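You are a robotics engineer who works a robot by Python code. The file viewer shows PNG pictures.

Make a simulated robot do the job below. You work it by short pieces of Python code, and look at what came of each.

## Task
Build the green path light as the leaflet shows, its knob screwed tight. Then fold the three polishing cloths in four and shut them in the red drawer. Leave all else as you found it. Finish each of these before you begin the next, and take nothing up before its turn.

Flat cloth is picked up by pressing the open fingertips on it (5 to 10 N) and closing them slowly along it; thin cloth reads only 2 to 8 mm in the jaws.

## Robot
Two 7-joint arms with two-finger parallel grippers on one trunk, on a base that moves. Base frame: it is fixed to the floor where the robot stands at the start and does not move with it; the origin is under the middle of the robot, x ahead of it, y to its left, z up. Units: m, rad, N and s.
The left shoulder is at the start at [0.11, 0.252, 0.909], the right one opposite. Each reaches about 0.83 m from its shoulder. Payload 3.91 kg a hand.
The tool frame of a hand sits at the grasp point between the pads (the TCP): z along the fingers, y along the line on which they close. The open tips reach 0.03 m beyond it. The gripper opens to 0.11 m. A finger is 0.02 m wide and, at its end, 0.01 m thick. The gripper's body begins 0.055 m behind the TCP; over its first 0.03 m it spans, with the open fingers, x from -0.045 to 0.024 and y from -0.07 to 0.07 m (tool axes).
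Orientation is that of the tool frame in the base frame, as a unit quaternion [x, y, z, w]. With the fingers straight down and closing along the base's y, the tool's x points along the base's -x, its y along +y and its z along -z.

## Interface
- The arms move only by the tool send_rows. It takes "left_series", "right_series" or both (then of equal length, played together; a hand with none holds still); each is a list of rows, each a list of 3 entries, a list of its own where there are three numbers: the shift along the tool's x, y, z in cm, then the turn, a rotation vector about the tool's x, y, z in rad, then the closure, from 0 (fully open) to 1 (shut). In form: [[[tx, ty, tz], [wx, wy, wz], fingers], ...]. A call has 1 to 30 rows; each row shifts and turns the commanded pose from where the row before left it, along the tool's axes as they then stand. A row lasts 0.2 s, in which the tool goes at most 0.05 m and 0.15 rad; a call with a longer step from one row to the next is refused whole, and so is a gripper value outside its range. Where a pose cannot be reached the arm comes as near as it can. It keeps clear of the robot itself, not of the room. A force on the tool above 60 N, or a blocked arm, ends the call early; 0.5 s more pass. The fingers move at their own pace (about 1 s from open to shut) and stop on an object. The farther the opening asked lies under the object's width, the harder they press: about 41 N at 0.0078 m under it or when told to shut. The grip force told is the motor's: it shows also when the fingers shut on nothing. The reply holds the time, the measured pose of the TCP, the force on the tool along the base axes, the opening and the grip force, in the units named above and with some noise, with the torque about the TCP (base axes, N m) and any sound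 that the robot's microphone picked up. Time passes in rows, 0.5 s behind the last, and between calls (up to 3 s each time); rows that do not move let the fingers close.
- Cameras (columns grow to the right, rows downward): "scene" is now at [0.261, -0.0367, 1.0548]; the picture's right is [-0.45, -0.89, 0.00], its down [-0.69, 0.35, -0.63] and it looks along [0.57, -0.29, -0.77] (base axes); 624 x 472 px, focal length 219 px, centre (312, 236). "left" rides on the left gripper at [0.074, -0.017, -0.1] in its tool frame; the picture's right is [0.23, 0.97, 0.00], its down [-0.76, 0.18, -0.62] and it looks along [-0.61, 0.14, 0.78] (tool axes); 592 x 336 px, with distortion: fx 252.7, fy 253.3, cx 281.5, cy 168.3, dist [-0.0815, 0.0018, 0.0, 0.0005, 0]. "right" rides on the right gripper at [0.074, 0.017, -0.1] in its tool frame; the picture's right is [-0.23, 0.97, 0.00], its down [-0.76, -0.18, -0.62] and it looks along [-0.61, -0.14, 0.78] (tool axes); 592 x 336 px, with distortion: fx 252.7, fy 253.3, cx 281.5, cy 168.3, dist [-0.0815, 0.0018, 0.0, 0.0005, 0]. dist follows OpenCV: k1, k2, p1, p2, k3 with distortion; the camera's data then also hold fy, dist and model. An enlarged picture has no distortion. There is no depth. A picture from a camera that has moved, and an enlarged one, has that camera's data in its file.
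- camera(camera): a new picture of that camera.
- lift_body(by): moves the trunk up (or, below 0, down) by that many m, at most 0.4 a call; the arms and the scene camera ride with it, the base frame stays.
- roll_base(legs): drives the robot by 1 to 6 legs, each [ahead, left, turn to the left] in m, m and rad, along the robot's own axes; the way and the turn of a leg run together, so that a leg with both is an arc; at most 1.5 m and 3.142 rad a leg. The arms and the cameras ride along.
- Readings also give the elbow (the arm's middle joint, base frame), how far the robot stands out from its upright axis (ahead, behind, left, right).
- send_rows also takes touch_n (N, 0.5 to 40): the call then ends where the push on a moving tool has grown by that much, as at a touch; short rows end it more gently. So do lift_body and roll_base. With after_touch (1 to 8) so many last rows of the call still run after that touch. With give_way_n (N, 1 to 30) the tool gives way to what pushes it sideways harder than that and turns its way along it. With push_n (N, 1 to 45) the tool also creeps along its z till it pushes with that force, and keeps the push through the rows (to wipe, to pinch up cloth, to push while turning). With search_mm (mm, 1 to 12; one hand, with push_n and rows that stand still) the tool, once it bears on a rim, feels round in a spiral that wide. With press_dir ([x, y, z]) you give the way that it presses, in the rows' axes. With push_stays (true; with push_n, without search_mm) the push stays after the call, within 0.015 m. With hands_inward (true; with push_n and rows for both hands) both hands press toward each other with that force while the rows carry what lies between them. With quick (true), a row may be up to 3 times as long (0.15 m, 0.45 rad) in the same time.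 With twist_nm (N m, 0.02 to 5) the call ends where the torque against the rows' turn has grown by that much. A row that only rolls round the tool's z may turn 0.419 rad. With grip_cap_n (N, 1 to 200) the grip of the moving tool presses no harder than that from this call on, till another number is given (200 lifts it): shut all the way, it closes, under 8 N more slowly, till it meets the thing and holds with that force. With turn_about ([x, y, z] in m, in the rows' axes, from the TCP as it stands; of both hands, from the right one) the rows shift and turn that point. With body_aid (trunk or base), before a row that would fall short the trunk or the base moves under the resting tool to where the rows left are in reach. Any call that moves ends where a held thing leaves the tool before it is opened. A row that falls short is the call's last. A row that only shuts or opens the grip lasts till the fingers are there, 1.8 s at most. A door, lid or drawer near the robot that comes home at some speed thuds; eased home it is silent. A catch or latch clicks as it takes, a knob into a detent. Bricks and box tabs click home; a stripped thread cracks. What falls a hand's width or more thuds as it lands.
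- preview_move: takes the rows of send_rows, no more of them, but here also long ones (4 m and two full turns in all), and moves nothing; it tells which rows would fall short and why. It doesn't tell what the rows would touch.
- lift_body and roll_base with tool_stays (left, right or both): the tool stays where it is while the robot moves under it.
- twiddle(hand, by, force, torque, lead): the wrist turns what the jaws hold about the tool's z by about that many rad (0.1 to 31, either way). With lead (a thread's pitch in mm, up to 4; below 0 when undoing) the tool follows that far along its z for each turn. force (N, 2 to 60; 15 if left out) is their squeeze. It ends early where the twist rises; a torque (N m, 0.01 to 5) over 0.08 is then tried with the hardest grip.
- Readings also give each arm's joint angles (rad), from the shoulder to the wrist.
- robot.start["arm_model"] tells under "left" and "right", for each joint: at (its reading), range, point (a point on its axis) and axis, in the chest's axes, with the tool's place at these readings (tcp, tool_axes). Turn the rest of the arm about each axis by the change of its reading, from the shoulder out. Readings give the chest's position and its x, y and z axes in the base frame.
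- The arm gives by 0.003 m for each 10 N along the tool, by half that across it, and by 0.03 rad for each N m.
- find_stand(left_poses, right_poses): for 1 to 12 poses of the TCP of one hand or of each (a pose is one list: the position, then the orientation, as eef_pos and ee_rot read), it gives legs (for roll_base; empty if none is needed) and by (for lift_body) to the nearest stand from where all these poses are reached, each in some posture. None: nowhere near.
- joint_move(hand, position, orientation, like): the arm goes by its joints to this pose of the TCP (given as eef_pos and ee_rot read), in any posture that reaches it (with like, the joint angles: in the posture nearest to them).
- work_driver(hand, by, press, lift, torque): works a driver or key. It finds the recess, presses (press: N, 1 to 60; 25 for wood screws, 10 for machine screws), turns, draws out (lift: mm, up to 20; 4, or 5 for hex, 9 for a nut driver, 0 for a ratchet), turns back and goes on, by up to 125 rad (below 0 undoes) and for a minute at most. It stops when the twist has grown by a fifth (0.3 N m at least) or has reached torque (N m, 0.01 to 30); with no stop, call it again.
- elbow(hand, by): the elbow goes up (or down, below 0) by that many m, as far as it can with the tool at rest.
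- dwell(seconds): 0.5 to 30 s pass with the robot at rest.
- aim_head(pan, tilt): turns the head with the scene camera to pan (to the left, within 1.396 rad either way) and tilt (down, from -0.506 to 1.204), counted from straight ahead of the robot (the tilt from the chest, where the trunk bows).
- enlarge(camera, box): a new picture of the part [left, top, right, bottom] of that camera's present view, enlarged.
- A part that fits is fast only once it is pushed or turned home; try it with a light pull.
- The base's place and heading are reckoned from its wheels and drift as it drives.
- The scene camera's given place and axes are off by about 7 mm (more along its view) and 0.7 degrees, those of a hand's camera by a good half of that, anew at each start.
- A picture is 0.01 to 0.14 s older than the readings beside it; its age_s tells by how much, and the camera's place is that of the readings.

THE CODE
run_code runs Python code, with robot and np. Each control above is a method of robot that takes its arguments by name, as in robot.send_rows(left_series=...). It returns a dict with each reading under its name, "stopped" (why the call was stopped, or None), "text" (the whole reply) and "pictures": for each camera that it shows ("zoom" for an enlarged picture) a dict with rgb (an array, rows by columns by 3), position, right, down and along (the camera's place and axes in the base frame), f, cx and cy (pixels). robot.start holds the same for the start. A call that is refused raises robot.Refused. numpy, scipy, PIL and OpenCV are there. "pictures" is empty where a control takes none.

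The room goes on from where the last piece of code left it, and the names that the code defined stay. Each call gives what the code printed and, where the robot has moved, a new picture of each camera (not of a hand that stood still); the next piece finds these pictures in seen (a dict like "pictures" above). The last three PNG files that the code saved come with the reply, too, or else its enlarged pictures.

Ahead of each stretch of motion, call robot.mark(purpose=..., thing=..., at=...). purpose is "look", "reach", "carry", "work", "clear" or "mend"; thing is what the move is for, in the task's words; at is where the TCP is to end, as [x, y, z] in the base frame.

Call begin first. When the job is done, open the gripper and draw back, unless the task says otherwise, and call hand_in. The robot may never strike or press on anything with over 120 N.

Request:
begin()

```text
The code runs in /workdir/runs/start0.
t: 0.0
left_eef_pos: [0.4992, -0.0396, 0.8469]
left_ee_rot: [-0.001, 1.0, -0.003, 0.0]
left_ft_force: [0.0, 0.0, 0.0]
left_ft_torque: [0.0, 0.0, 0.0]
left_width: 0.1101
left_gripper_force: 0.1
left_joint angles: [2.522, 0.112, -1.477, 1.534, -1.333, 1.693, -1.691]
left_elbow: [0.433, 0.2589, 0.991]
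right_eef_pos: [0.4151, -0.4294, 0.9346]
right_ee_rot: [-0.002, 1.0, 0.003, -0.003]
right_ft_force: [0.0, 0.0, 0.0]
right_ft_torque: [0.0, 0.0, 0.0]
right_width: 0.1101
right_gripper_force: 0.0
right_joint angles: [0.695, 1.998, 0.398, 1.927, 2.117, -1.745, 0.492]
right_elbow: [0.1399, -0.55, 1.0571]
trunk travel left (down, up): [-0.17, 0.344]
robot x, y, heading: [0.0009, -0.0036, 0.003]
stands out: [0.54, 0.32, 0.32, 0.63]
chest position: [0.0945, -0.0002, 0.9217]
chest axes: [[0.7578, 0.0, -0.6525], [0.0, 1.0, 0.0], [0.6525, 0.0, 0.7578]]
head pan, tilt: [-0.466, 0.883]
at 0 s; pictures: scene, right, left
```

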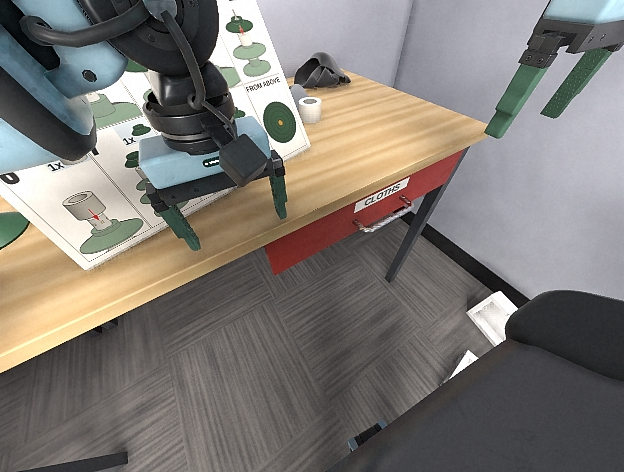

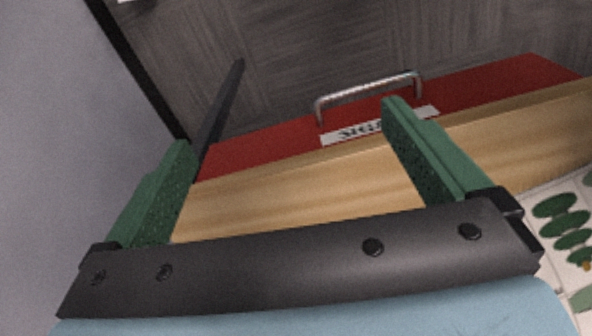

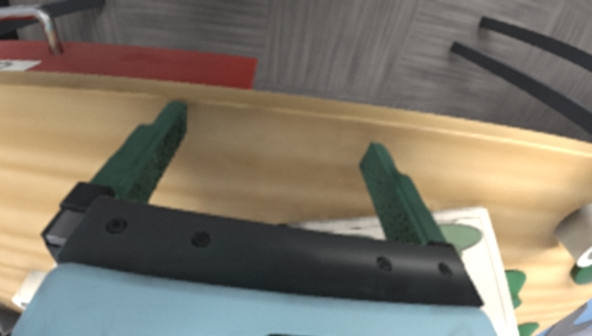

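```python
print([k for k in robot.start.keys()])
print(robot.start['arm_model'])
print({k:(v if k!='rgb' else v.shape) for k,v in robot.start['pictures']['scene'].items()})
robot.mark(purpose="look", thing="desk with the light's parts", at=[0.4992,-0.0396,0.8469])
r=robot.aim_head(pan=0.45,tilt=0.45)
print(r['text'])
```

```text
['stopped', 'text', 't', 'left_eef_pos', 'left_ee_rot', 'left_ft_force', 'left_ft_torque', 'left_width', 'left_gripper_force', 'left_joint angles', 'left_elbow', 'right_eef_pos', 'right_ee_rot', 'right_ft_force', 'right_ft_torque', 'right_width', 'right_gripper_force', 'right_joint angles', 'right_elbow', 'trunk travel left (down, up)', 'robot x, y, heading', 'stands out', 'chest position', 'chest axes', 'head pan, tilt', 'pictures', 'arm_model']
{'left': {'at': [2.52218, 0.11135, -1.47585, 1.53397, -1.33326, 1.69349, -1.69053], 'range': [[-1.15192, 2.96706], [-0.40143, 2.56563], [-2.56563, 2.56563], [0.03491, 2.51327], [-2.86234, 2.86234], [-2.00713, 2.00713], [-3.00197, 3.00197]], 'point': [[0.02, 0.182, 0.0], [0.02, 0.252, 0.0], [0.0776, 0.2631, 0.0808], [0.2116, 0.2593, 0.2736], [0.2297, 0.1669, 0.3149], [0.2315, -0.0387, 0.3515], [0.2673, -0.039, 0.3098]], 'axis': [[0.0, -1.0, 0.0], [-0.8142, 0.0, 0.5806], [-0.577, -0.1111, -0.8092], [0.8167, -0.0943, -0.5694], [-0.0082, 0.9846, -0.1748], [0.753, 0.1212, 0.6468], [-0.6521, 0.0049, 0.7582]], 'slides': [False, False, False, False, False, False, False], 'tcp': [0.3554, -0.0397, 0.2074], 'tool_axes': [[-0.7582, -0.0017, -0.6521], [0.0019, 1.0, -0.0048], [0.6521, -0.0049, -0.7582]]}, 'right': {'at': [0.69551, 1.99805, 0.39706, 1.92702, 2.11674, -1.74568, 0.49271], 'range': [[-1.15192, 2.96706], [-0.40143, 2.56563], [-2.56563, 2.56563], [0.03491, 2.51327], [-2.86234, 2.86234], [-2.00713, 2.00713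], [-3.00197, 3.00197]], 'point': [[0.02, -0.182, 0.0], [0.02, -0.252, 0.0], [-0.0065, -0.3429, 0.0318], [-0.0539, -0.5501, 0.1317], [-0.0027, -0.528, 0.2181], [0.1111, -0.4303, 0.3635], [0.1467, -0.4301, 0.3216]], 'axis': [[0.0, -1.0, 0.0], [-0.7678, 0.0, -0.6407], [-0.2655, -0.9101, 0.3181], [-0.8347, 0.3821, 0.3965], [0.5448, 0.4676, 0.6961], [0.3646, -0.8796, 0.3056], [0.6489, 0.0047, -0.7609]], 'slides': [False, False, False, False, False, False, False], 'tcp': [0.2343, -0.4295, 0.2189], 'tool_axes': [[-0.7609, -0.003, -0.6489], [-0.0053, 1.0, 0.0016], [0.6489, 0.0047, -0.7609]]}}
{'position': array([ 0.261 , -0.0367,  1.0548]), 'right': array([-0.4495, -0.8933,  0.    ]), 'down': array([-0.6904,  0.3474, -0.6346]), 'along': array([ 0.5668, -0.2853, -0.7729]), 'f': 219.4, 'cx': 312.0, 'cy': 236.0, 'age_s': 0.023, 'rgb': (472, 624, 3)}
t: 1.6
left_eef_pos: [0.4992, -0.0397, 0.8469]
left_ee_rot: [-0.001, 1.0, -0.003, 0.0]
left_ft_force: [0.1, 0.0, -0.1]
left_ft_torque: [0.01, 0.02, 0.0]
left_width: 0.1101
left_gripper_force: 0.1
left_joint angles: [2.522, 0.112, -1.477, 1.534, -1.333, 1.693, -1.691]
left_elbow: [0.433, 0.2589, 0.991]
right_eef_pos: [0.4151, -0.4294, 0.9346]
right_ee_rot: [-0.002, 1.0, 0.003, -0.003]
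right_ft_force: [-0.2, 0.0, -0.1]
right_ft_torque: [0.01, -0.02, 0.0]
right_width: 0.1101
right_gripper_force: 0.0
right_joint angles: [0.695, 1.998, 0.398, 1.927, 2.117, -1.745, 0.492]
right_elbow: [0.1399, -0.55, 1.0571]
trunk travel left (down, up): [-0.17, 0.344]
robot x, y, heading: [0.0009, -0.0036, 0.003]
stands out: [0.54, 0.32, 0.32, 0.63]
chest position: [0.0945, -0.0002, 0.9217]
chest axes: [[0.7578, 0.0, -0.6525], [0.0, 1.0, 0.0], [0.6525, 0.0, 0.7578]]
head pan, tilt: [0.449, 0.449]
at 2 s; pictures: scene
```

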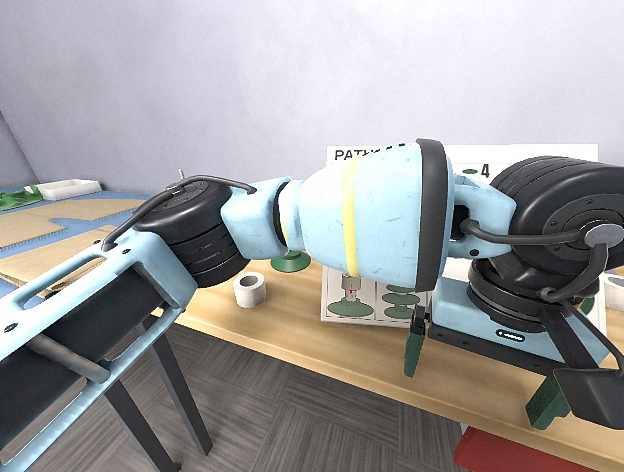

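```python
import numpy as np, cv2
from scipy.spatial.transform import Rotation as R, Slerp
from PIL import Image
np.set_printoptions(precision=4,suppress=True,linewidth=160)
S={'r':r}
def ray(p,u,v):
    if p.get('dist') is not None and np.any(np.array(p['dist'])!=0):
        K=np.array([[p['f'],0,p['cx']],[0,p.get('fy',p['f']),p['cy']],[0,0,1.]])
        x,y=cv2.undistortPoints(np.array([[[u,v]]],float),K,np.array(p['dist'],float))[0,0]
    else:
        x=(u-p['cx'])/p['f']; y=(v-p['cy'])/p.get('fy',p['f'])
    d=np.array(p['along'])+x*np.array(p['right'])+y*np.array(p['down'])
    return np.array(p['position']),d/np.linalg.norm(d)
def onz(p,u,v,z):
    o,d=ray(p,u,v); return o+d*(z-o[2])/d[2]
def proj(p,X):
    X=np.atleast_2d(X)-np.array(p['position'])
    c=np.stack([X@np.array(p['right']),X@np.array(p['down']),X@np.array(p['along'])],1)
    x=c[:,0]/c[:,2];y=c[:,1]/c[:,2]
    if p.get('dist') is not None:
        k1,k2,p1,p2,k3=p['dist']; r2=x*x+y*y; k=1+k1*r2+k2*r2*r2+k3*r2**3
        x,y=x*k+2*p1*x*y+p2*(r2+2*x*x), y*k+p1*(r2+2*y*y)+2*p2*x*y
    return np.stack([p['cx']+p['f']*x,p['cy']+p.get('fy',p['f'])*y],1)
def tri(obs):
    A=np.zeros((3,3));b=np.zeros(3)
    for p,u,v in obs:
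        o,d=ray(p,u,v);M=np.eye(3)-np.outer(d,d);A+=M;b+=M@o
    X=np.linalg.solve(A,b)
    return X,[round(float(np.linalg.norm(np.cross(X-ray(p,u,v)[0],ray(p,u,v)[1]))),4) for p,u,v in obs]
def save(p,name,s=1):
    im=Image.fromarray(p['rgb'] if isinstance(p,dict) else p)
    if s!=1: im=im.resize((int(im.width*s),int(im.height*s)),Image.LANCZOS)
    im.save(name)
P0=robot.start['pictures']; P1=seen['scene']
robot.mark(purpose="look", thing="polishing cloths", at=[0.4992,-0.0396,0.8469])
r=robot.aim_head(pan=1.2,tilt=0.3)
print(r['pictures'].keys())
```

```text
dict_keys([])
at 3 s; pictures: scene
```

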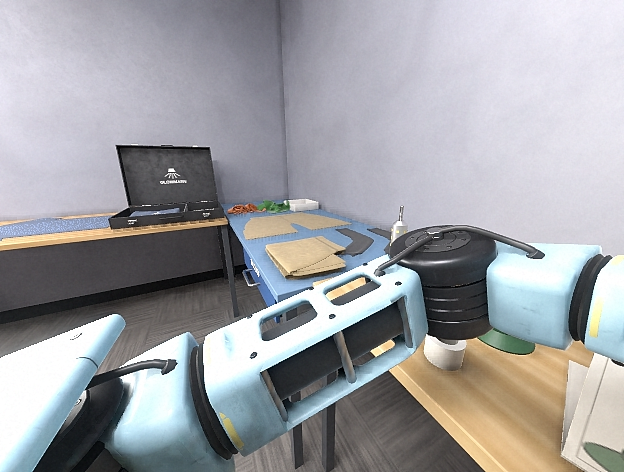

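```python
P2=seen['scene']
a=robot.enlarge(camera='scene',box=[0,130,230,290]); save(a['pictures']['zoom'],'a.png')
b=robot.enlarge(camera='scene',box=[215,170,425,320]); save(b['pictures']['zoom'],'b.png')
print({k:(v if k!='rgb' else v.shape) for k,v in b['pictures']['zoom'].items()})
```

```text
{'position': array([0.2246, 0.0943, 1.1096]), 'right': array([ 0.9324, -0.3614,  0.    ]), 'down': array([-0.1071, -0.2763, -0.9551]), 'along': array([ 0.3452,  0.8905, -0.2964]), 'f': 652.0, 'cx': 288.2, 'cy': 209.3, 'age_s': 0.03, 'rgb': (472, 624, 3)}
at 3 s; pictures: a.png, b.png
```

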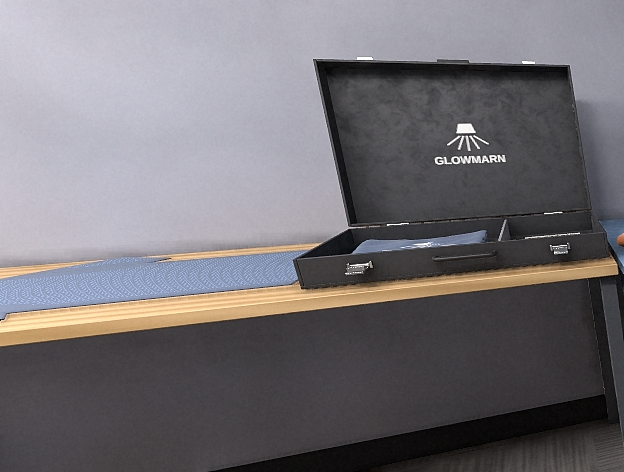

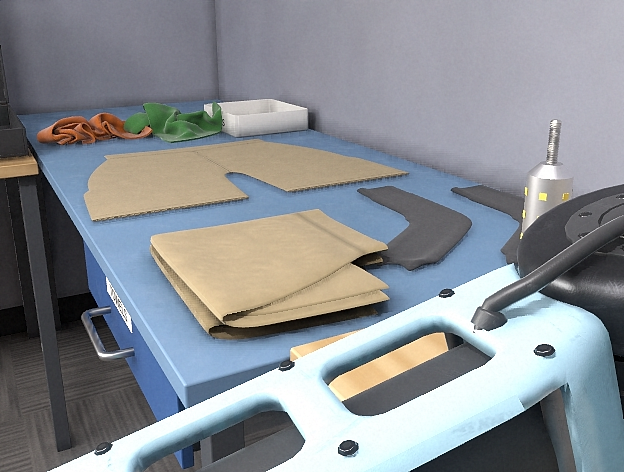

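```python
print(tri([(P0['scene'],274,275),(P0['left'],257,58),(P0['right'],531,53)]))
for z in (0.70,0.74,0.78):
    print(z,[onz(P0['scene'],u,v,z) for u,v in [(0,356),(250,240),(487,126),(345,69)]],[onz(P0['left'],u,v,z) for u,v in [(10,78),(580,152)]])
save(P0['scene'],'a.png',2);save(P1,'b.png',2)
```

```text
(array([ 0.4966, -0.0659,  0.6667]), [0.0061, 0.0057, 0.0022])
0.7 [array([0.5234, 0.3355, 0.7   ]), array([ 0.5691, -0.0487,  0.7   ]), array([ 0.6936, -0.9511,  0.7   ]), array([ 1.5153, -0.874 ,  0.7   ])] [array([ 0.5628, -0.3301,  0.7   ]), array([0.4938, 0.3787, 0.7   ])]
0.74 [array([0.4938, 0.2936, 0.74  ]), array([ 0.5344, -0.0473,  0.74  ]), array([ 0.6448, -0.848 ,  0.74  ]), array([ 1.3739, -0.7796,  0.74  ])] [array([ 0.5405, -0.2857,  0.74  ]), array([0.4826, 0.3081, 0.74  ])]
0.78 [array([0.4643, 0.2516, 0.78  ]), array([ 0.4996, -0.046 ,  0.78  ]), array([ 0.596, -0.745,  0.78 ]), array([ 1.2324, -0.6852,  0.78  ])] [array([ 0.5182, -0.2413,  0.78  ]), array([0.4715, 0.2375, 0.78  ])]
at 3 s; pictures: a.png, b.png
```

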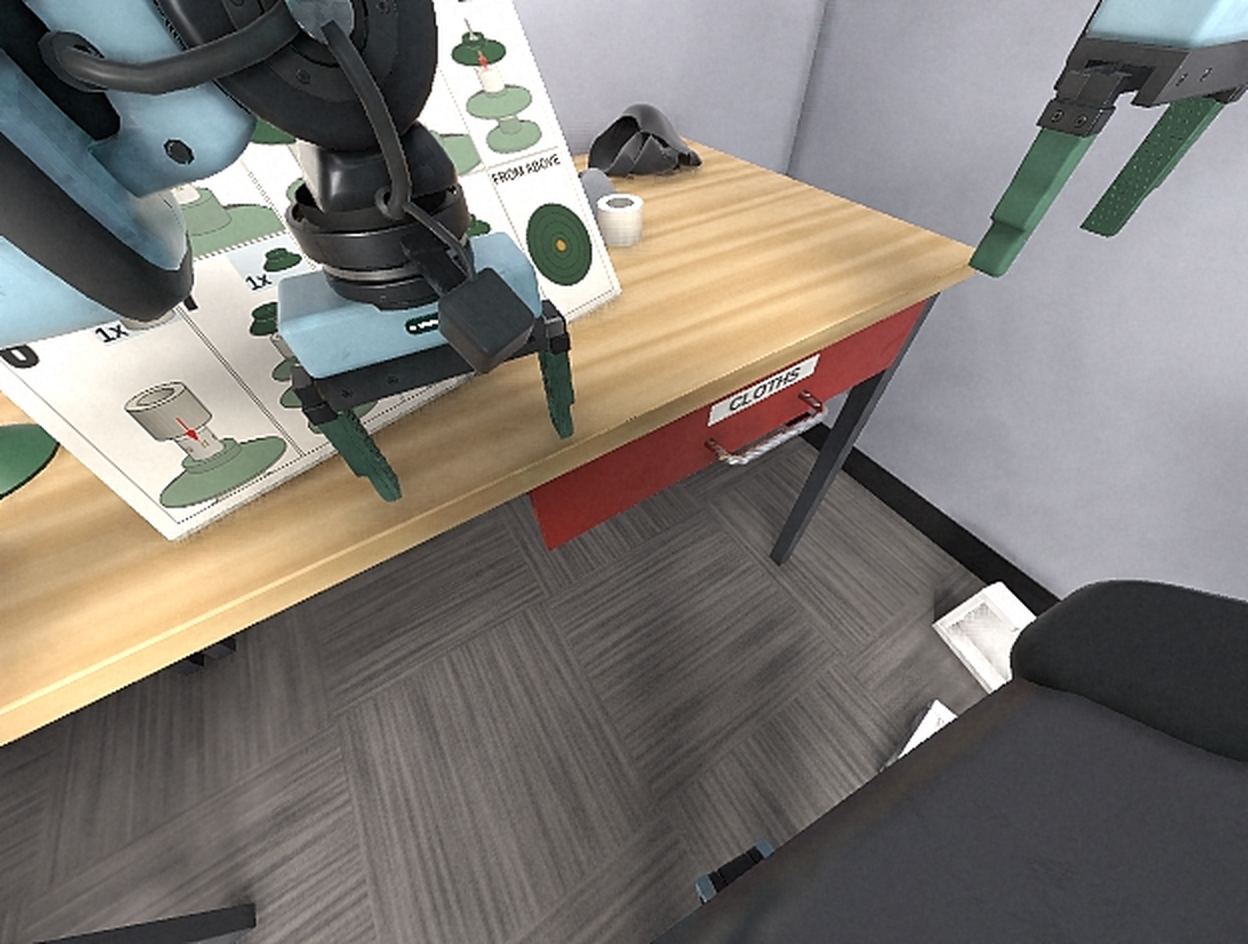

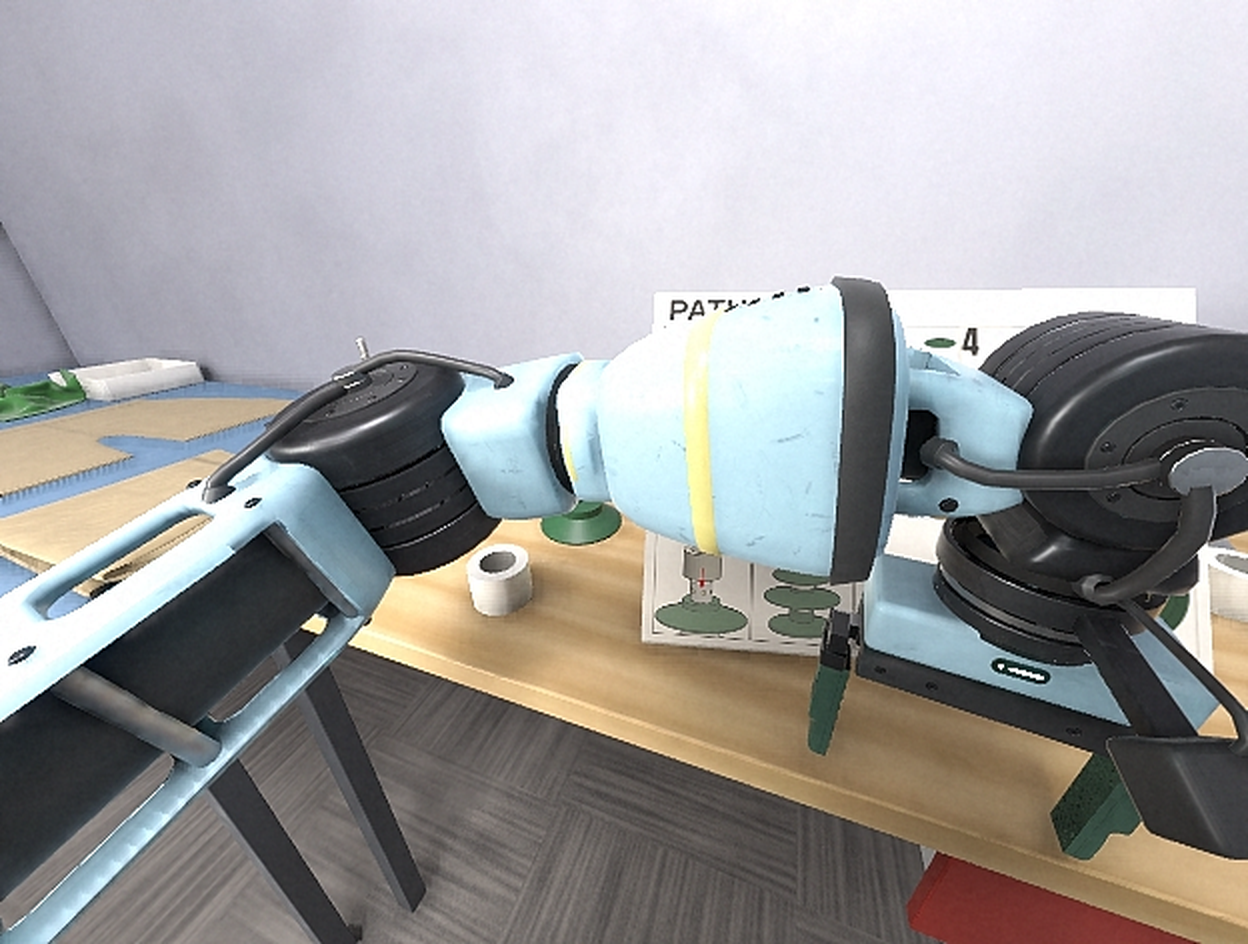

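```python
S['r']=r
def upd(r):
    if 'left_eef_pos' in r: S['r']=r
    return r
def pose(h):
    r=S['r']; return np.array(r[h+'_eef_pos'],float),R.from_quat(r[h+'_ee_rot'])
GR={'left':0.0,'right':0.0}
def clos(w): return float(np.clip(1-w/0.11,0,1))
def Rdown(yaw=0.0,pitch=0.0,roll=0.0):
    # fingers down; yaw about base z; pitch>0 points the fingers forward (before yaw)
    return R.from_euler('z',yaw)*R.from_euler('y',-pitch)*R.from_euler('x',roll)*R.from_quat([0,1,0,0])
def rows_from(p0,R0,pts):
    rows=[]
    for p,Rr,g in pts:
        d=R0.inv().apply(p-p0)*100; w=(R0.inv()*Rr).as_rotvec()
        rows.append([[float(x) for x in d],[float(x) for x in w],float(g)]); p0,R0=p,Rr
    return rows
def path(h,wps,step=0.04,astep=0.13,start=None,g0=None,ease=True):
    # wps: list of (pos,Rot or None,closure or None[,step]) -> list of (p,R,g)
    p0,R0=start if start is not None else pose(h); g=GR[h] if g0 is None else g0; pts=[]
    for wp in wps:
        p1=p0 if wp[0] is None else np.array(wp[0],float); R1=wp[1] if len(wp)>1 and wp[1] is not None else R0
        g1=wp[2] if len(wp)>2 and wp[2] is not None else g
        st=wp[3] if len(wp)>3 else step
        n=max(1,int(np.ceil(max(np.linalg.norm(p1-p0)/st,(R0.inv()*R1).magnitude()/astep)-1e-6)))
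        rv=(R0.inv()*R1).as_rotvec()
        for i in range(1,n+1):
            pts.append((p0+(p1-p0)*i/n,R0*R.from_rotvec(rv*i/n),g+(g1-g)*i/n))
        p0,R0,g=p1,R1,g1
    return pts
def brief(r,hs=('left','right')):
    if r.get('stopped'): print('STOPPED:',r['stopped'])
    for h in hs:
        if h+'_eef_pos' not in r: continue
        Rr=R.from_quat(r[h+'_ee_rot'])
        print(h,'p',np.array(r[h+'_eef_pos']),'z',Rr.apply([0,0,1]).round(3),'y',Rr.apply([0,1,0]).round(3),'F',r[h+'_ft_force'],'T',r[h+'_ft_torque'],'w',r[h+'_width'],'gf',r[h+'_gripper_force'],'el',r[h+'_elbow'])
    known=('t:','left_','right_','trunk travel','robot x','stands out','chest ','head pan')
    for l in r['text'].split('\n'):
        if not l.startswith(known): print('  >>',l)
def prev(h,wps,**k):
    pts=path(h,wps,**{**dict(step=0.05,astep=0.15),**k}); p0,R0=pose(h)
    if len(pts)>30: pts=path(h,wps,step=0.12,astep=0.35)
    x=robot.preview_move(**{h+'_series':rows_from(p0,R0,pts)}); print(x['text']); return x
def go(h,wps,step=0.04,astep=0.13,hold=0,show=True,**kw):
    pts=path(h,wps,step,astep); p0,R0=pose(h); rows=rows_from(p0,R0,pts)
    rows+=[[[0,0,0],[0,0,0],pts[-1][2]] for _ in range(hold)]
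    for i in range(0,len(rows),30):
        r=upd(robot.send_rows(**{h+'_series':rows[i:i+30]},**kw)); GR[h]=rows[i:i+30][-1][2]
        if r['stopped']: break
    if show: brief(r,(h,))
    return r
prev('left',[((0.42,0.05,0.92),),((0.33,0.46,0.95),Rdown(0.3))])
```

```text
left hand would fall short: row 10, 11, 12 (row 10: joint 1, 6 at its end (1 is at the shoulder); short by 0.027 m and 0.017 rad; another posture of the arm reaches the last pose; with body_aid the robot looks for a place from which the rows are in reach)
at 3 s; pictures: scene
```

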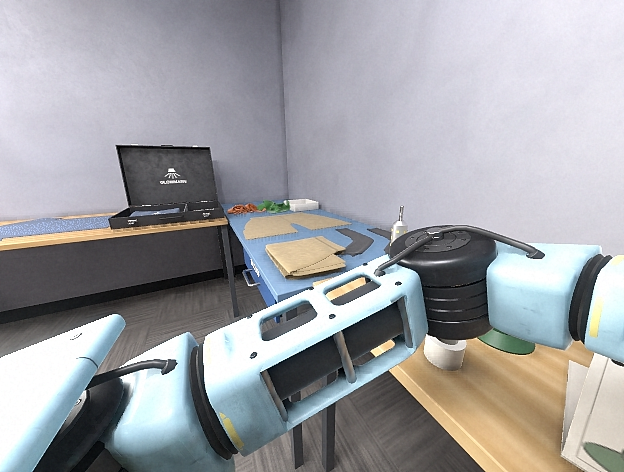

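```python
from scipy.optimize import least_squares
AM=robot.start['arm_model']
def chest(r=None):
    r=r or S['r']; return np.array(r['chest position']),np.array(r['chest axes']).T
def fk(h,q,ch=None):
    m=AM[h]; c,C=ch or chest()
    Rm=np.eye(3); t=np.zeros(3); pts=[]
    for i in range(7):
        pt=np.array(m['point'][i]); ax=np.array(m['axis'][i]); ax=ax/np.linalg.norm(ax)
        pts.append(c+C@(Rm@pt+t))
        Ri=R.from_rotvec(ax*(q[i]-m['at'][i])).as_matrix()
        t=t+Rm@(pt-Ri@pt); Rm=Rm@Ri
    p=c+C@(Rm@np.array(m['tcp'])+t); Rt=C@Rm@np.array(m['tool_axes']).T
    return p,R.from_matrix(Rt),np.array(pts)
for h in ('left','right'):
    p,Rr,pts=fk(h,S['r'][h+'_joint angles']); print(p,Rr.as_quat(),pts[3],S['r'][h+'_elbow'])
def ik(h,p,Rt,q0,ch=None,w=0.003):
    lo,hi=np.array(AM[h]['range']).T; q0=np.clip(q0,lo+0.02,hi-0.02)
    def f(q):
        pp,Rr,_=fk(h,q,ch); return np.r_[pp-p,0.2*(Rt.inv()*Rr).as_rotvec(),w*(q-q0)]
    s=least_squares(f,q0,bounds=(lo,hi),max_nfev=60); e=np.linalg.norm(s.fun[:6])
    return s.x,e,float(np.min(np.minimum(s.x-lo,hi-s.x)))
def iks(h,p,Rt,n=25,ch=None,seed=0):
    lo,hi=np.array(AM[h]['range']).T; rg=np.random.default_rng(seed); out=[]
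    for i in range(n):
        q,e,mg=ik(h,np.array(p),Rt,lo+(hi-lo)*(0.15+0.7*rg.random(7)),ch,w=0.001)
        if e<0.003: out.append((mg,q,fk(h,q,ch)[2][3]))
    out.sort(key=lambda x:-x[0]); return out
for o in iks('left',(0.33,0.46,0.95),Rdown(0.0))[:12]: print(round(o[0],2),o[1].round(2),o[2].round(2))
print()
for o in iks('left',(0.6,0.3,0.9),Rdown(0.0))[:12]: print(round(o[0],2),o[1].round(2),o[2].round(2))
```

```text
[ 0.4993 -0.0396  0.8466] [-0.001   1.     -0.0022 -0.0005] [0.4334 0.2593 0.9909] [0.433, 0.2589, 0.991]
[ 0.415  -0.4295  0.9348] [-0.0021  1.      0.0026 -0.002 ] [ 0.1397 -0.5503  1.0567] [0.1399, -0.55, 1.0571]
0.3 [ 1.28  2.17 -0.18  2.06  2.24 -1.71  0.31] [0.04 0.53 1.08]
0.28 [ 1.29  2.15 -0.17  2.06  2.23 -1.73  0.32] [0.04 0.53 1.07]
0.22 [ 1.22  2.34 -0.25  2.06  2.33 -1.57  0.19] [0.02 0.5  1.12]
0.15 [ 1.19  2.42 -0.28  2.06  2.37 -1.51  0.13] [0.02 0.48 1.14]
0.1 [ 2.59 -0.27  1.06  2.06 -2.14 -1.91 -1.97] [0.42 0.19 1.02]
0.06 [ 2.76 -0.34  1.23  2.06 -2.21 -1.76 -1.86] [0.39 0.17 1.07]
0.04 [ 1.35  1.88 -0.04  2.06 -1.02  1.97 -2.65] [0.07 0.57 1.01]
0.0 [ 2.97 -0.39  1.44  2.06 -2.31 -1.59 -1.72] [0.35 0.15 1.11]
0.0 [ 2.97 -0.39  1.44  2.06  0.83  1.59  1.42] [0.35 0.15 1.11]
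0.0 [ 2.5  -0.21  0.97  2.06  1.03  2.01  1.11] [0.43 0.21 1.  ]
0.0 [ 2.5  -0.21  0.97  2.06 -2.11 -2.01 -2.04] [0.43 0.21 1.  ]
0.0 [ 1.36  1.84 -0.01  2.06  2.11 -2.01  0.52] [0.08 0.57 1.  ]

0.18 [ 2.78  0.76 -1.81  1.42  1.91 -1.74  0.65] [0.34 0.46 1.03]
0.17 [-0.3   2.4   1.23  1.42  1.96 -1.69  0.63] [0.34 0.46 1.04]
0.12 [-0.17  2.44  1.01  1.42 -1.06  1.59 -2.56] [0.33 0.45 1.07]
0.1 [ 2.56  0.77 -1.44  1.42 -1.41  1.91 -2.45] [0.36 0.46 0.98]
0.08 [ 2.54  0.76 -1.42  1.42 -1.43  1.92 -2.45] [0.36 0.46 0.98]
0.07 [-0.08  2.5   0.85  1.42  2.19 -1.51  0.53] [0.32 0.43 1.09]
0.05 [ 2.5   0.76 -1.35  1.42  1.68 -1.96  0.7 ] [0.36 0.46 0.97]
0.01 [-0.    2.56  0.7   1.42  2.3  -1.43  0.47] [0.32 0.42 1.11]
0.0 [ 2.44  0.75 -1.25  1.42  1.63 -2.01  0.7 ] [0.37 0.46 0.96]
0.0 [ 2.44  0.75 -1.25  1.42 -1.52  2.01 -2.44] [0.37 0.46 0.96]
0.0 [ 2.44  0.75 -1.25  1.42 -1.52  2.01 -2.44] [0.37 0.46 0.96]
0.0 [ 2.44  0.75 -1.25  1.42  1.63 -2.01  0.7 ] [0.37 0.46 0.96]
at 3 s; pictures: none, as the robot has not moved
```

```python
robot.mark(purpose="look", thing="leaflet and light parts", at=[0.4992,-0.0396,0.8469])
r=upd(robot.lift_body(by=0.25,tool_stays='both')); print(r['text'])
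r=upd(robot.aim_head(pan=0.3,tilt=0.65))
prev('left',[((0.42,0.05,0.90),),((0.30,0.46,0.90),Rdown(0.0))])
```

```text
t: 7.5
left_eef_pos: [0.4988, -0.0399, 0.8461]
left_ee_rot: [0.0, 1.0, -0.002, 0.001]
left_ft_force: [-0.1, 0.3, 0.1]
left_ft_torque: [-0.03, 0.0, 0.0]
left_width: 0.1101
left_gripper_force: 0.1
left_joint angles: [1.915, 0.042, -1.829, 1.326, -1.595, 1.293, -1.843]
left_elbow: [0.39, 0.2368, 1.1198]
right_eef_pos: [0.4152, -0.4298, 0.9338]
right_ee_rot: [0.001, 1.0, 0.004, -0.003]
right_ft_force: [0.4, 0.0, 0.3]
right_ft_torque: [0.0, 0.05, 0.0]
right_width: 0.1101
right_gripper_force: 0.0
right_joint angles: [-0.178, 2.012, 0.262, 1.983, 1.782, -1.082, 0.548]
right_elbow: [0.1681, -0.5499, 1.2631]
trunk travel left (down, up): [-0.42, 0.094]
robot x, y, heading: [0.0009, -0.0036, 0.003]
stands out: [0.54, 0.28, 0.32, 0.63]
chest position: [0.0407, -0.0002, 1.1658]
chest axes: [[0.9081, 0.0, -0.4188], [0.0, 1.0, 0.0], [0.4188, 0.0, 0.9081]]
head pan, tilt: [1.201, 0.3]
every row is in reach
at 9 s; pictures: scene
```

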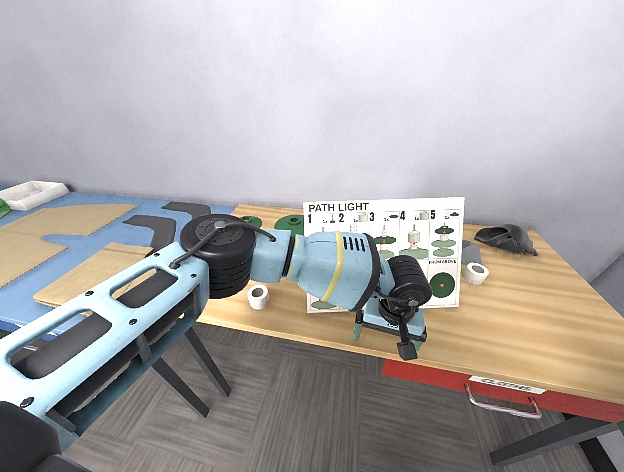

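```python
P3=seen['scene']
print(tri([(P1,181,170),(P2,401,205)]))
print([onz(P3,u,v,0.78) for u,v in [(258,305),(308,312),(459,307),(477,282),(200,320),(35,298),(240,205),(535,230)]])
```

```text
(array([0.5427, 0.432 , 1.0351]), [0.0049, 0.0049])
[array([0.5271, 0.3014, 0.78  ]), array([0.5491, 0.1509, 0.78  ]), array([ 0.6989, -0.2723,  0.78  ]), array([ 0.8241, -0.3499,  0.78  ]), array([0.434 , 0.4334, 0.78  ]), array([0.3444, 0.9714, 0.78  ]), array([1.0465, 0.6875, 0.78  ]), array([ 1.2369, -0.6752,  0.78  ])]
at 9 s; pictures: none, as the robot has not moved
```

```python
robot.mark(purpose="look", thing="leaflet and light parts", at=[0.28,0.44,0.92])
r=go('left',[((0.42,0.05,0.90),),((0.28,0.44,0.92),Rdown(0.0))],step=0.045)
print(r['left_joint angles'])
```

```text
left p [0.2797 0.4401 0.9201] z [-0.006 -0.004 -1.   ] y [-0.     1.    -0.004] F [0.4, -0.2, 0.1] T [0.02, 0.06, -0.01] w 0.1101 gf 0.1 el [0.007, 0.5809, 1.136]
  >> left joints allow a turn about the tool's z of: [0.349, -5.585]
[2.222, 1.82, -1.943, 2.375, -1.717, 1.503, -2.571]
at 12 s; pictures: scene, left
```

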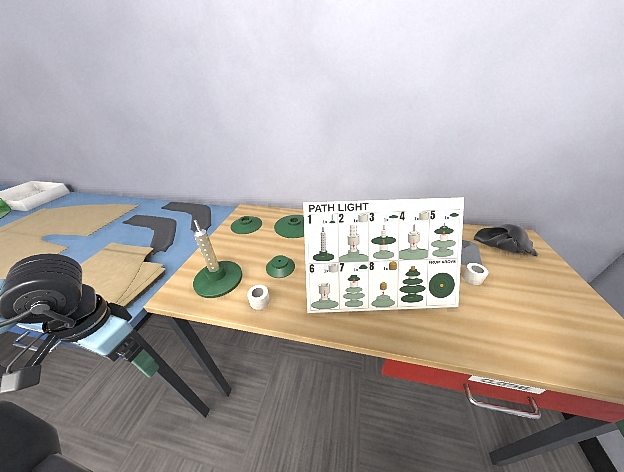

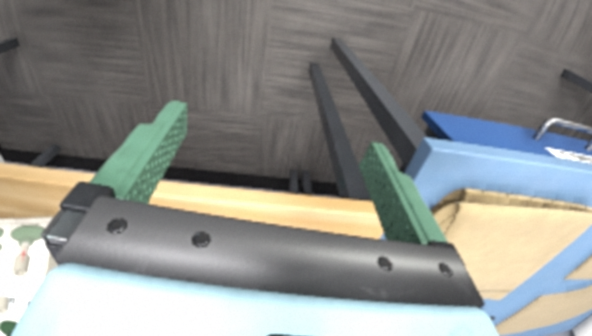

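```python
P4=seen['scene']
def zoom(box,name=None,cam='scene',s=1):
    p=robot.enlarge(camera=cam,box=[int(x) for x in box])['pictures']['zoom']
    if name: save(p,name,s)
    return p
zoom([300,195,400,265],'a.png',s=2);zoom([375,195,470,265],'b.png',s=2);zoom([300,250,400,318],'c.png',s=2)
```

```text
at 12 s; pictures: a.png, b.png, c.png
```

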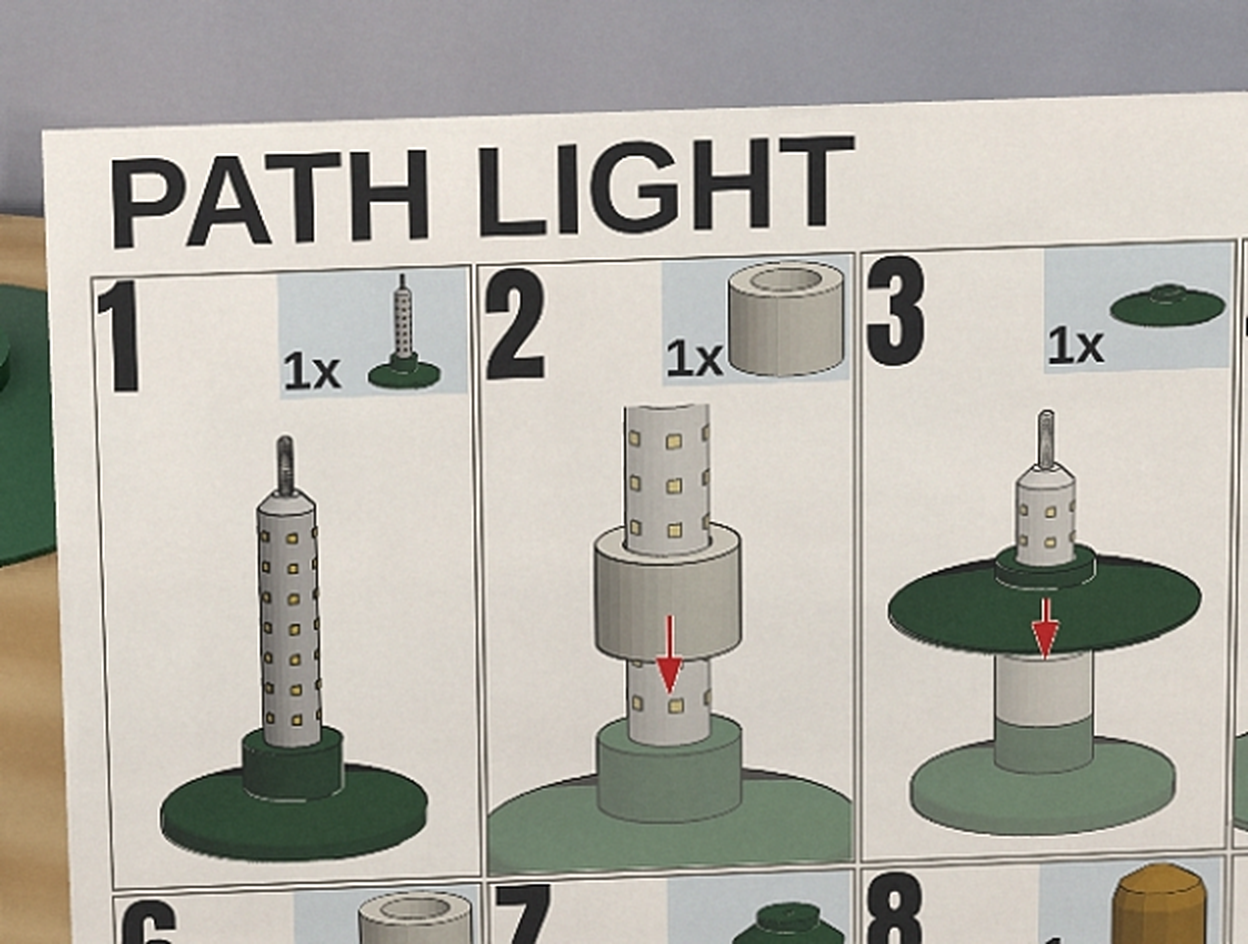

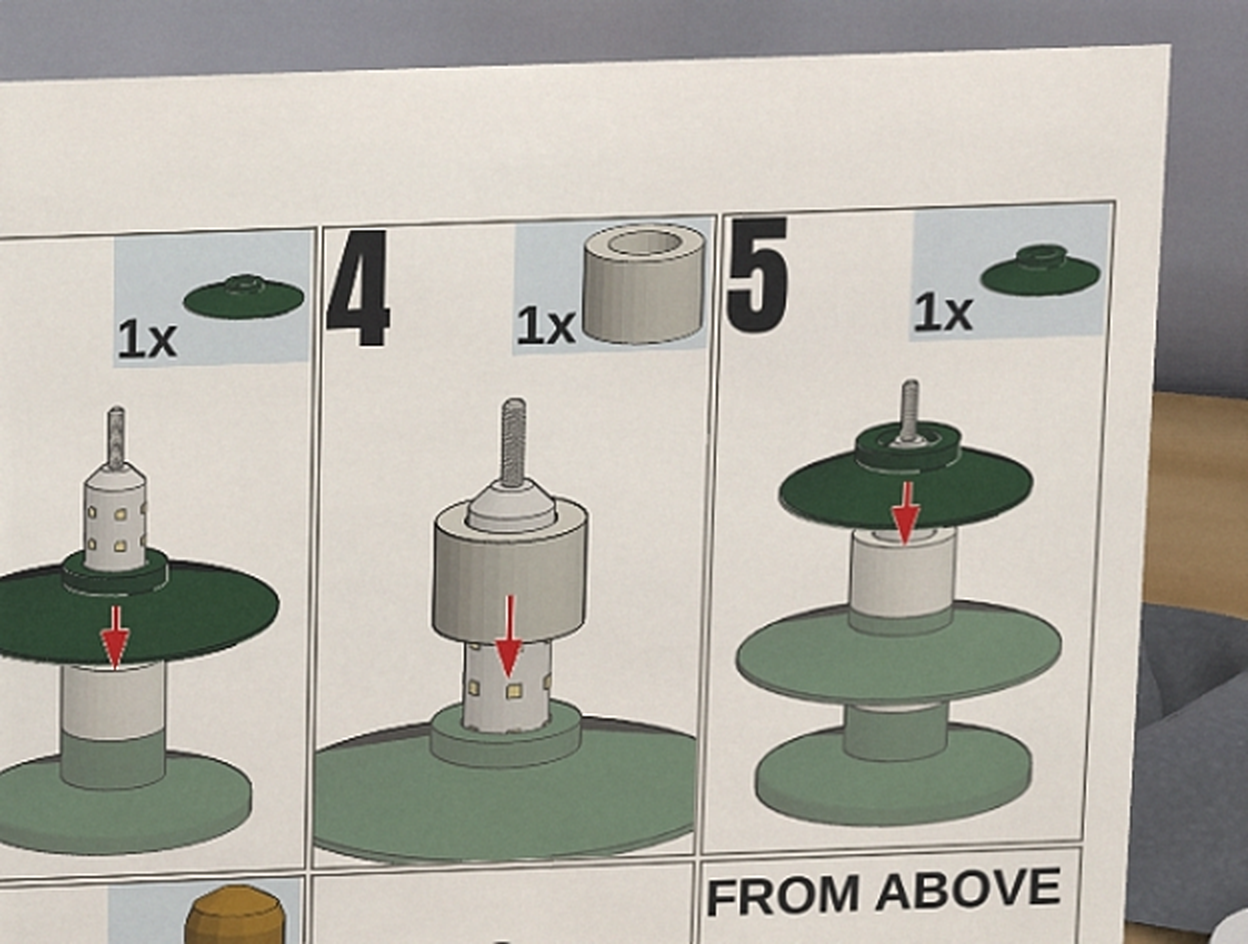

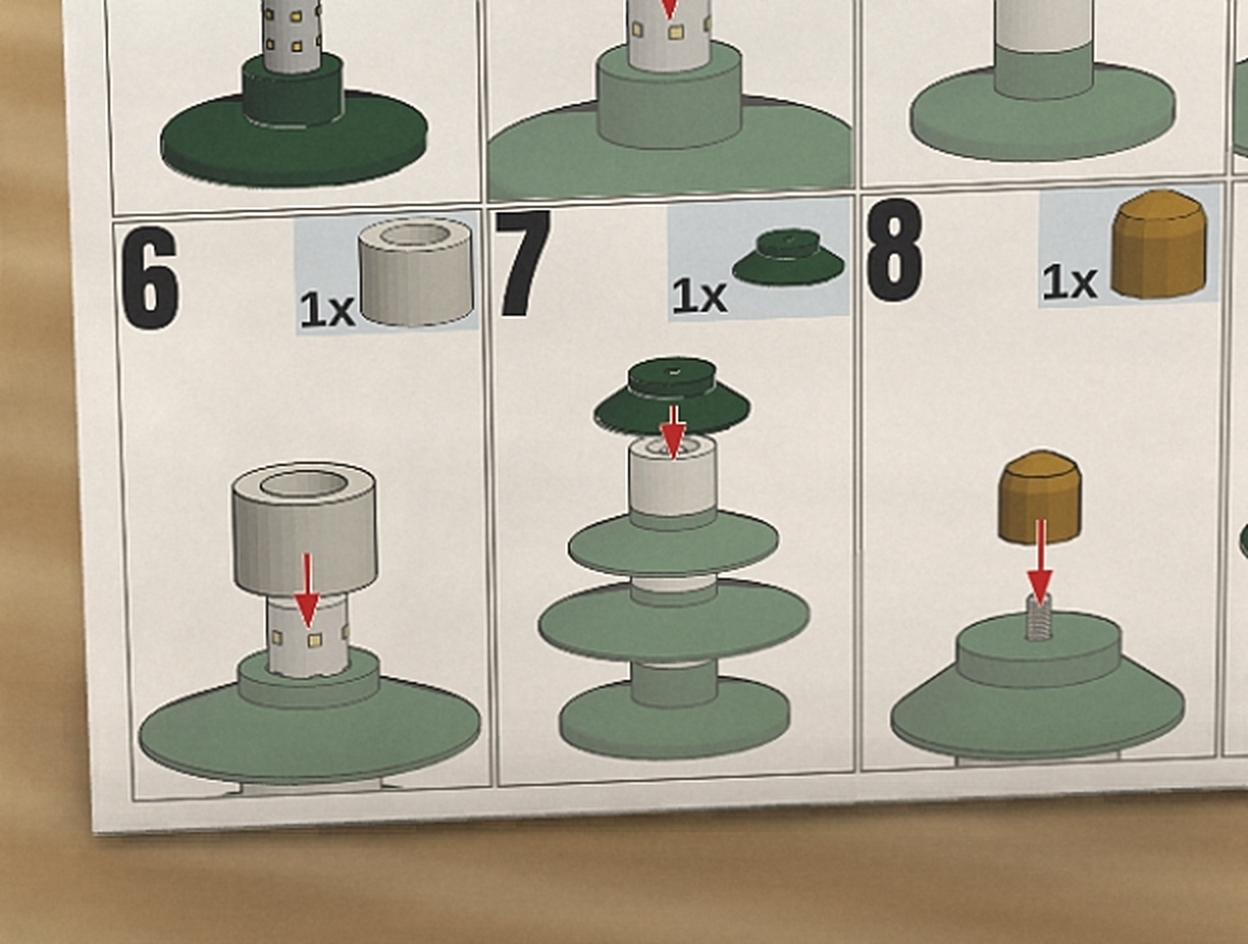

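```python
zoom([375,250,470,318],'a.png',s=2);Z4=zoom([170,200,320,320],'b.png',s=2);Z4r=zoom([445,210,555,300],'c.png',s=2)
```

```text
at 12 s; pictures: a.png, b.png, c.png
```

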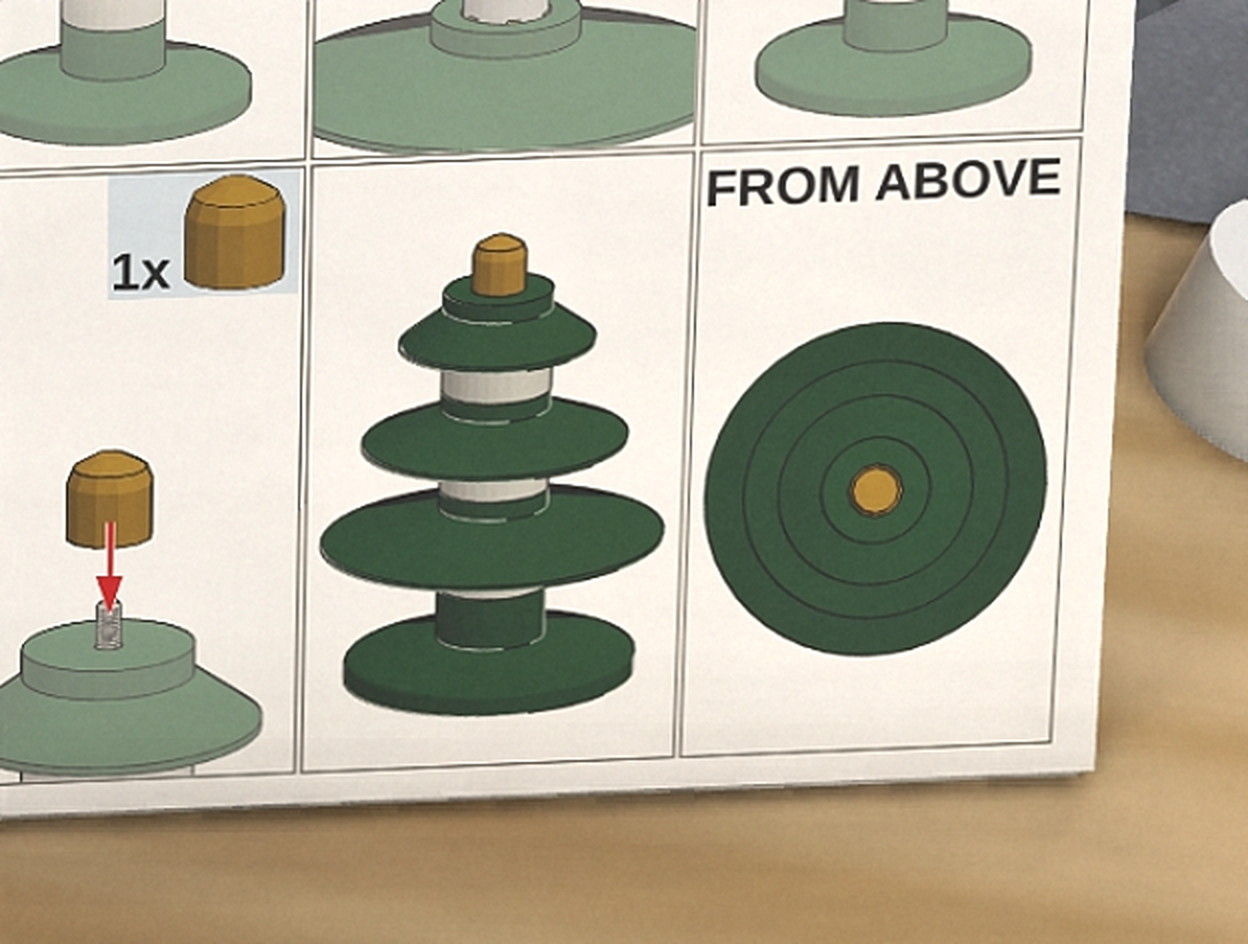

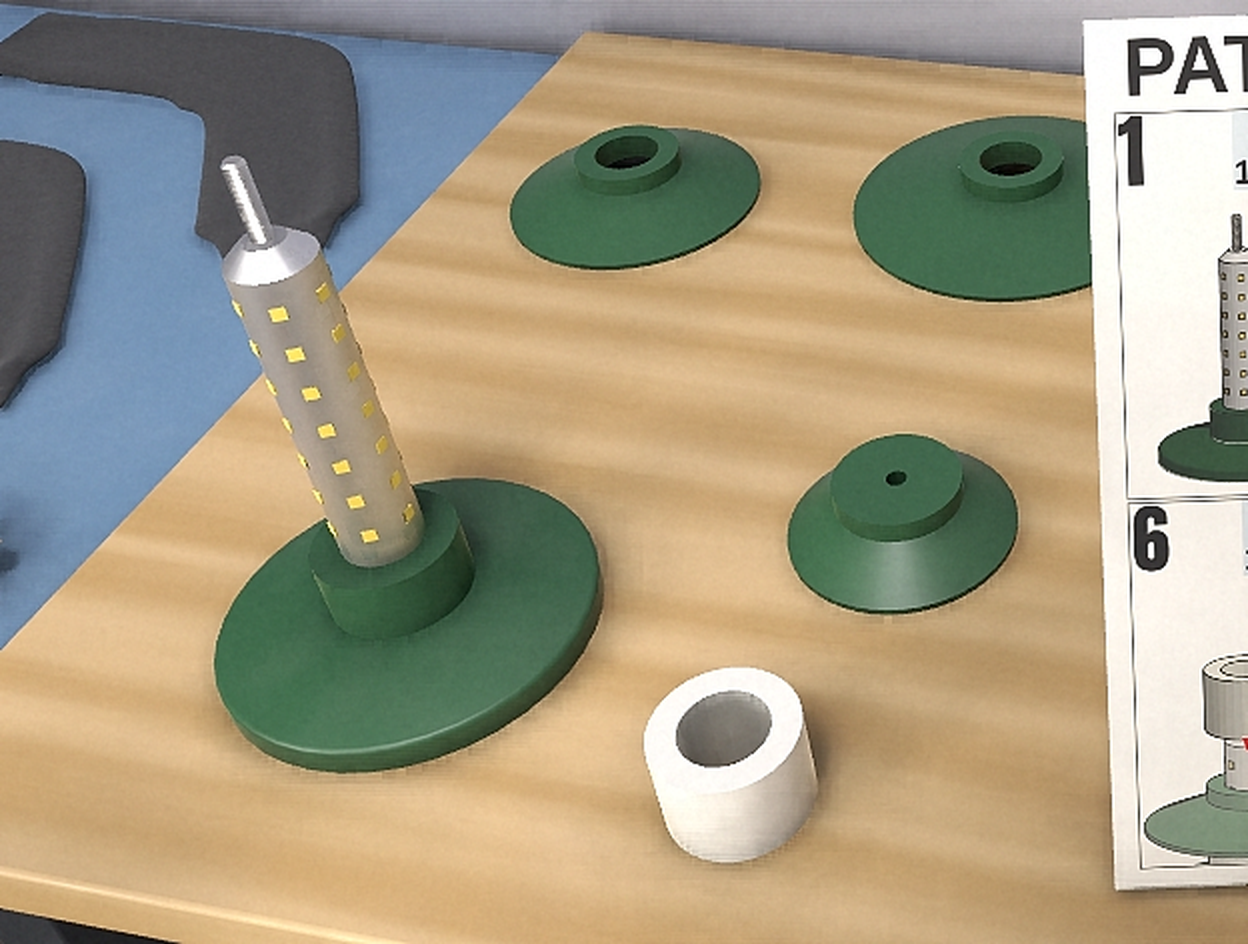

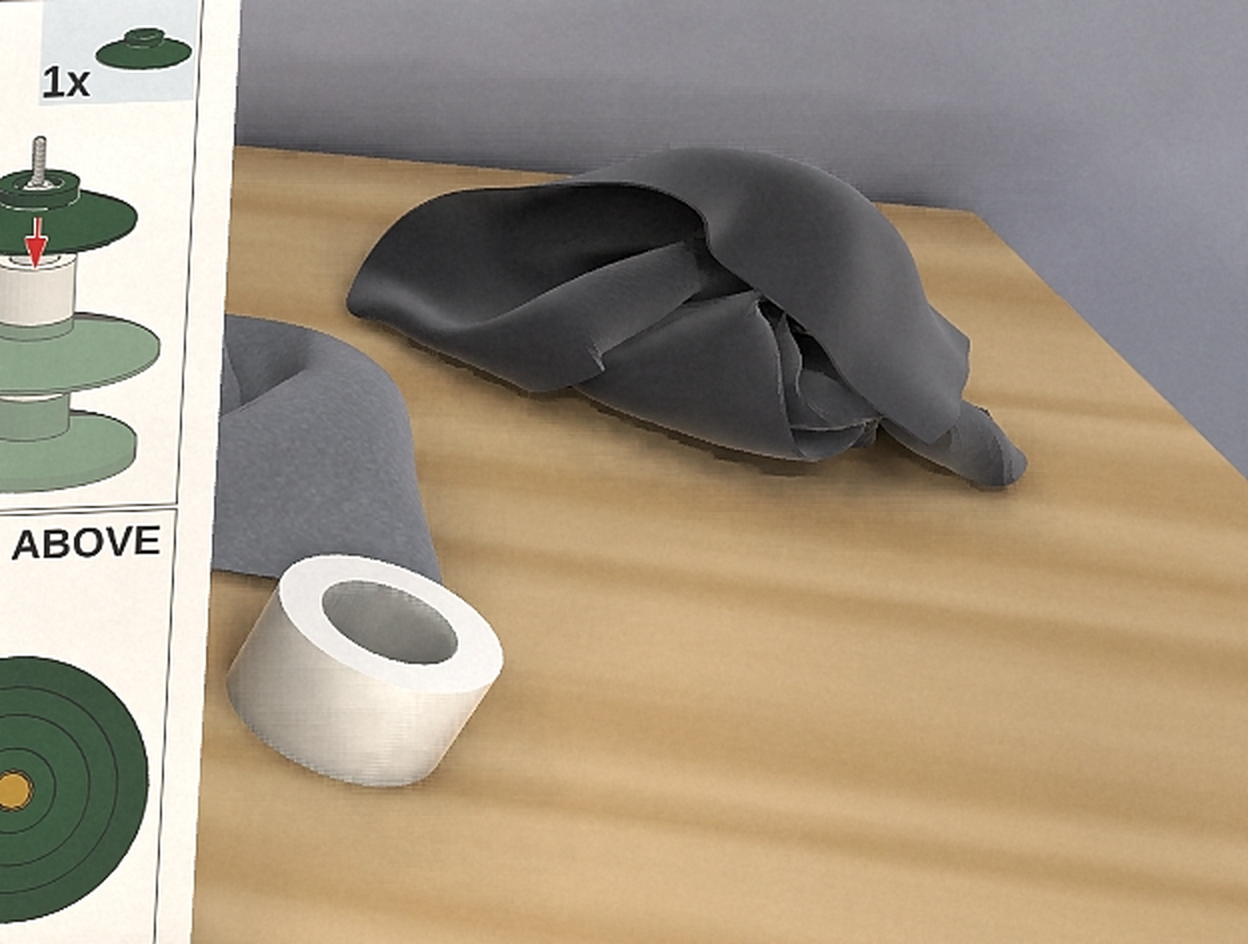

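```python
print('leaflet BL',tri([(P0['scene'],87,269.5),(P1,321,321.5),(P4,307.5,312.5)]))
print('leaflet BR',tri([(P0['scene'],311,147),(P4,459,307.5)]))
print('leaflet TL',tri([(P1,327,146),(P4,303.4,201.7)]))
print('leaflet TR',tri([(P1,598,144),(P4,464.5,197)]))
print('sleeve1 top',tri([(P1,250,281),(Z4,724/2,728/2)]))
print('stud tip',tri([(P1,181,170),(P2,401,205),(Z4,233/2,160/2)]))
print('sleeve2 top',tri([(P0['scene'],310,101),(Z4r,390/2,622/2)]))
print(P4['position'],P1['position'])
```

```text
leaflet BL (array([0.5146, 0.1437, 0.8214]), [0.0064, 0.003, 0.0059])
leaflet BR (array([ 0.682 , -0.2547,  0.7989]), [0.0079, 0.0079])
leaflet TL (array([0.6728, 0.2019, 1.0693]), [0.0013, 0.0013])
leaflet TR (array([ 0.8137, -0.2015,  1.0752]), [0.0007, 0.0007])
sleeve1 top (array([0.5298, 0.2943, 0.8382]), [0.0, 0.0])
stud tip (array([0.5617, 0.4575, 1.031 ]), [0.0054, 0.0059, 0.0025])
sleeve2 top (array([ 0.8168, -0.3186,  0.8414]), [0.0072, 0.0072])
[0.1935 0.0275 1.3432] [0.2775 0.043  1.0947]
at 12 s; pictures: none, as the robot has not moved
```

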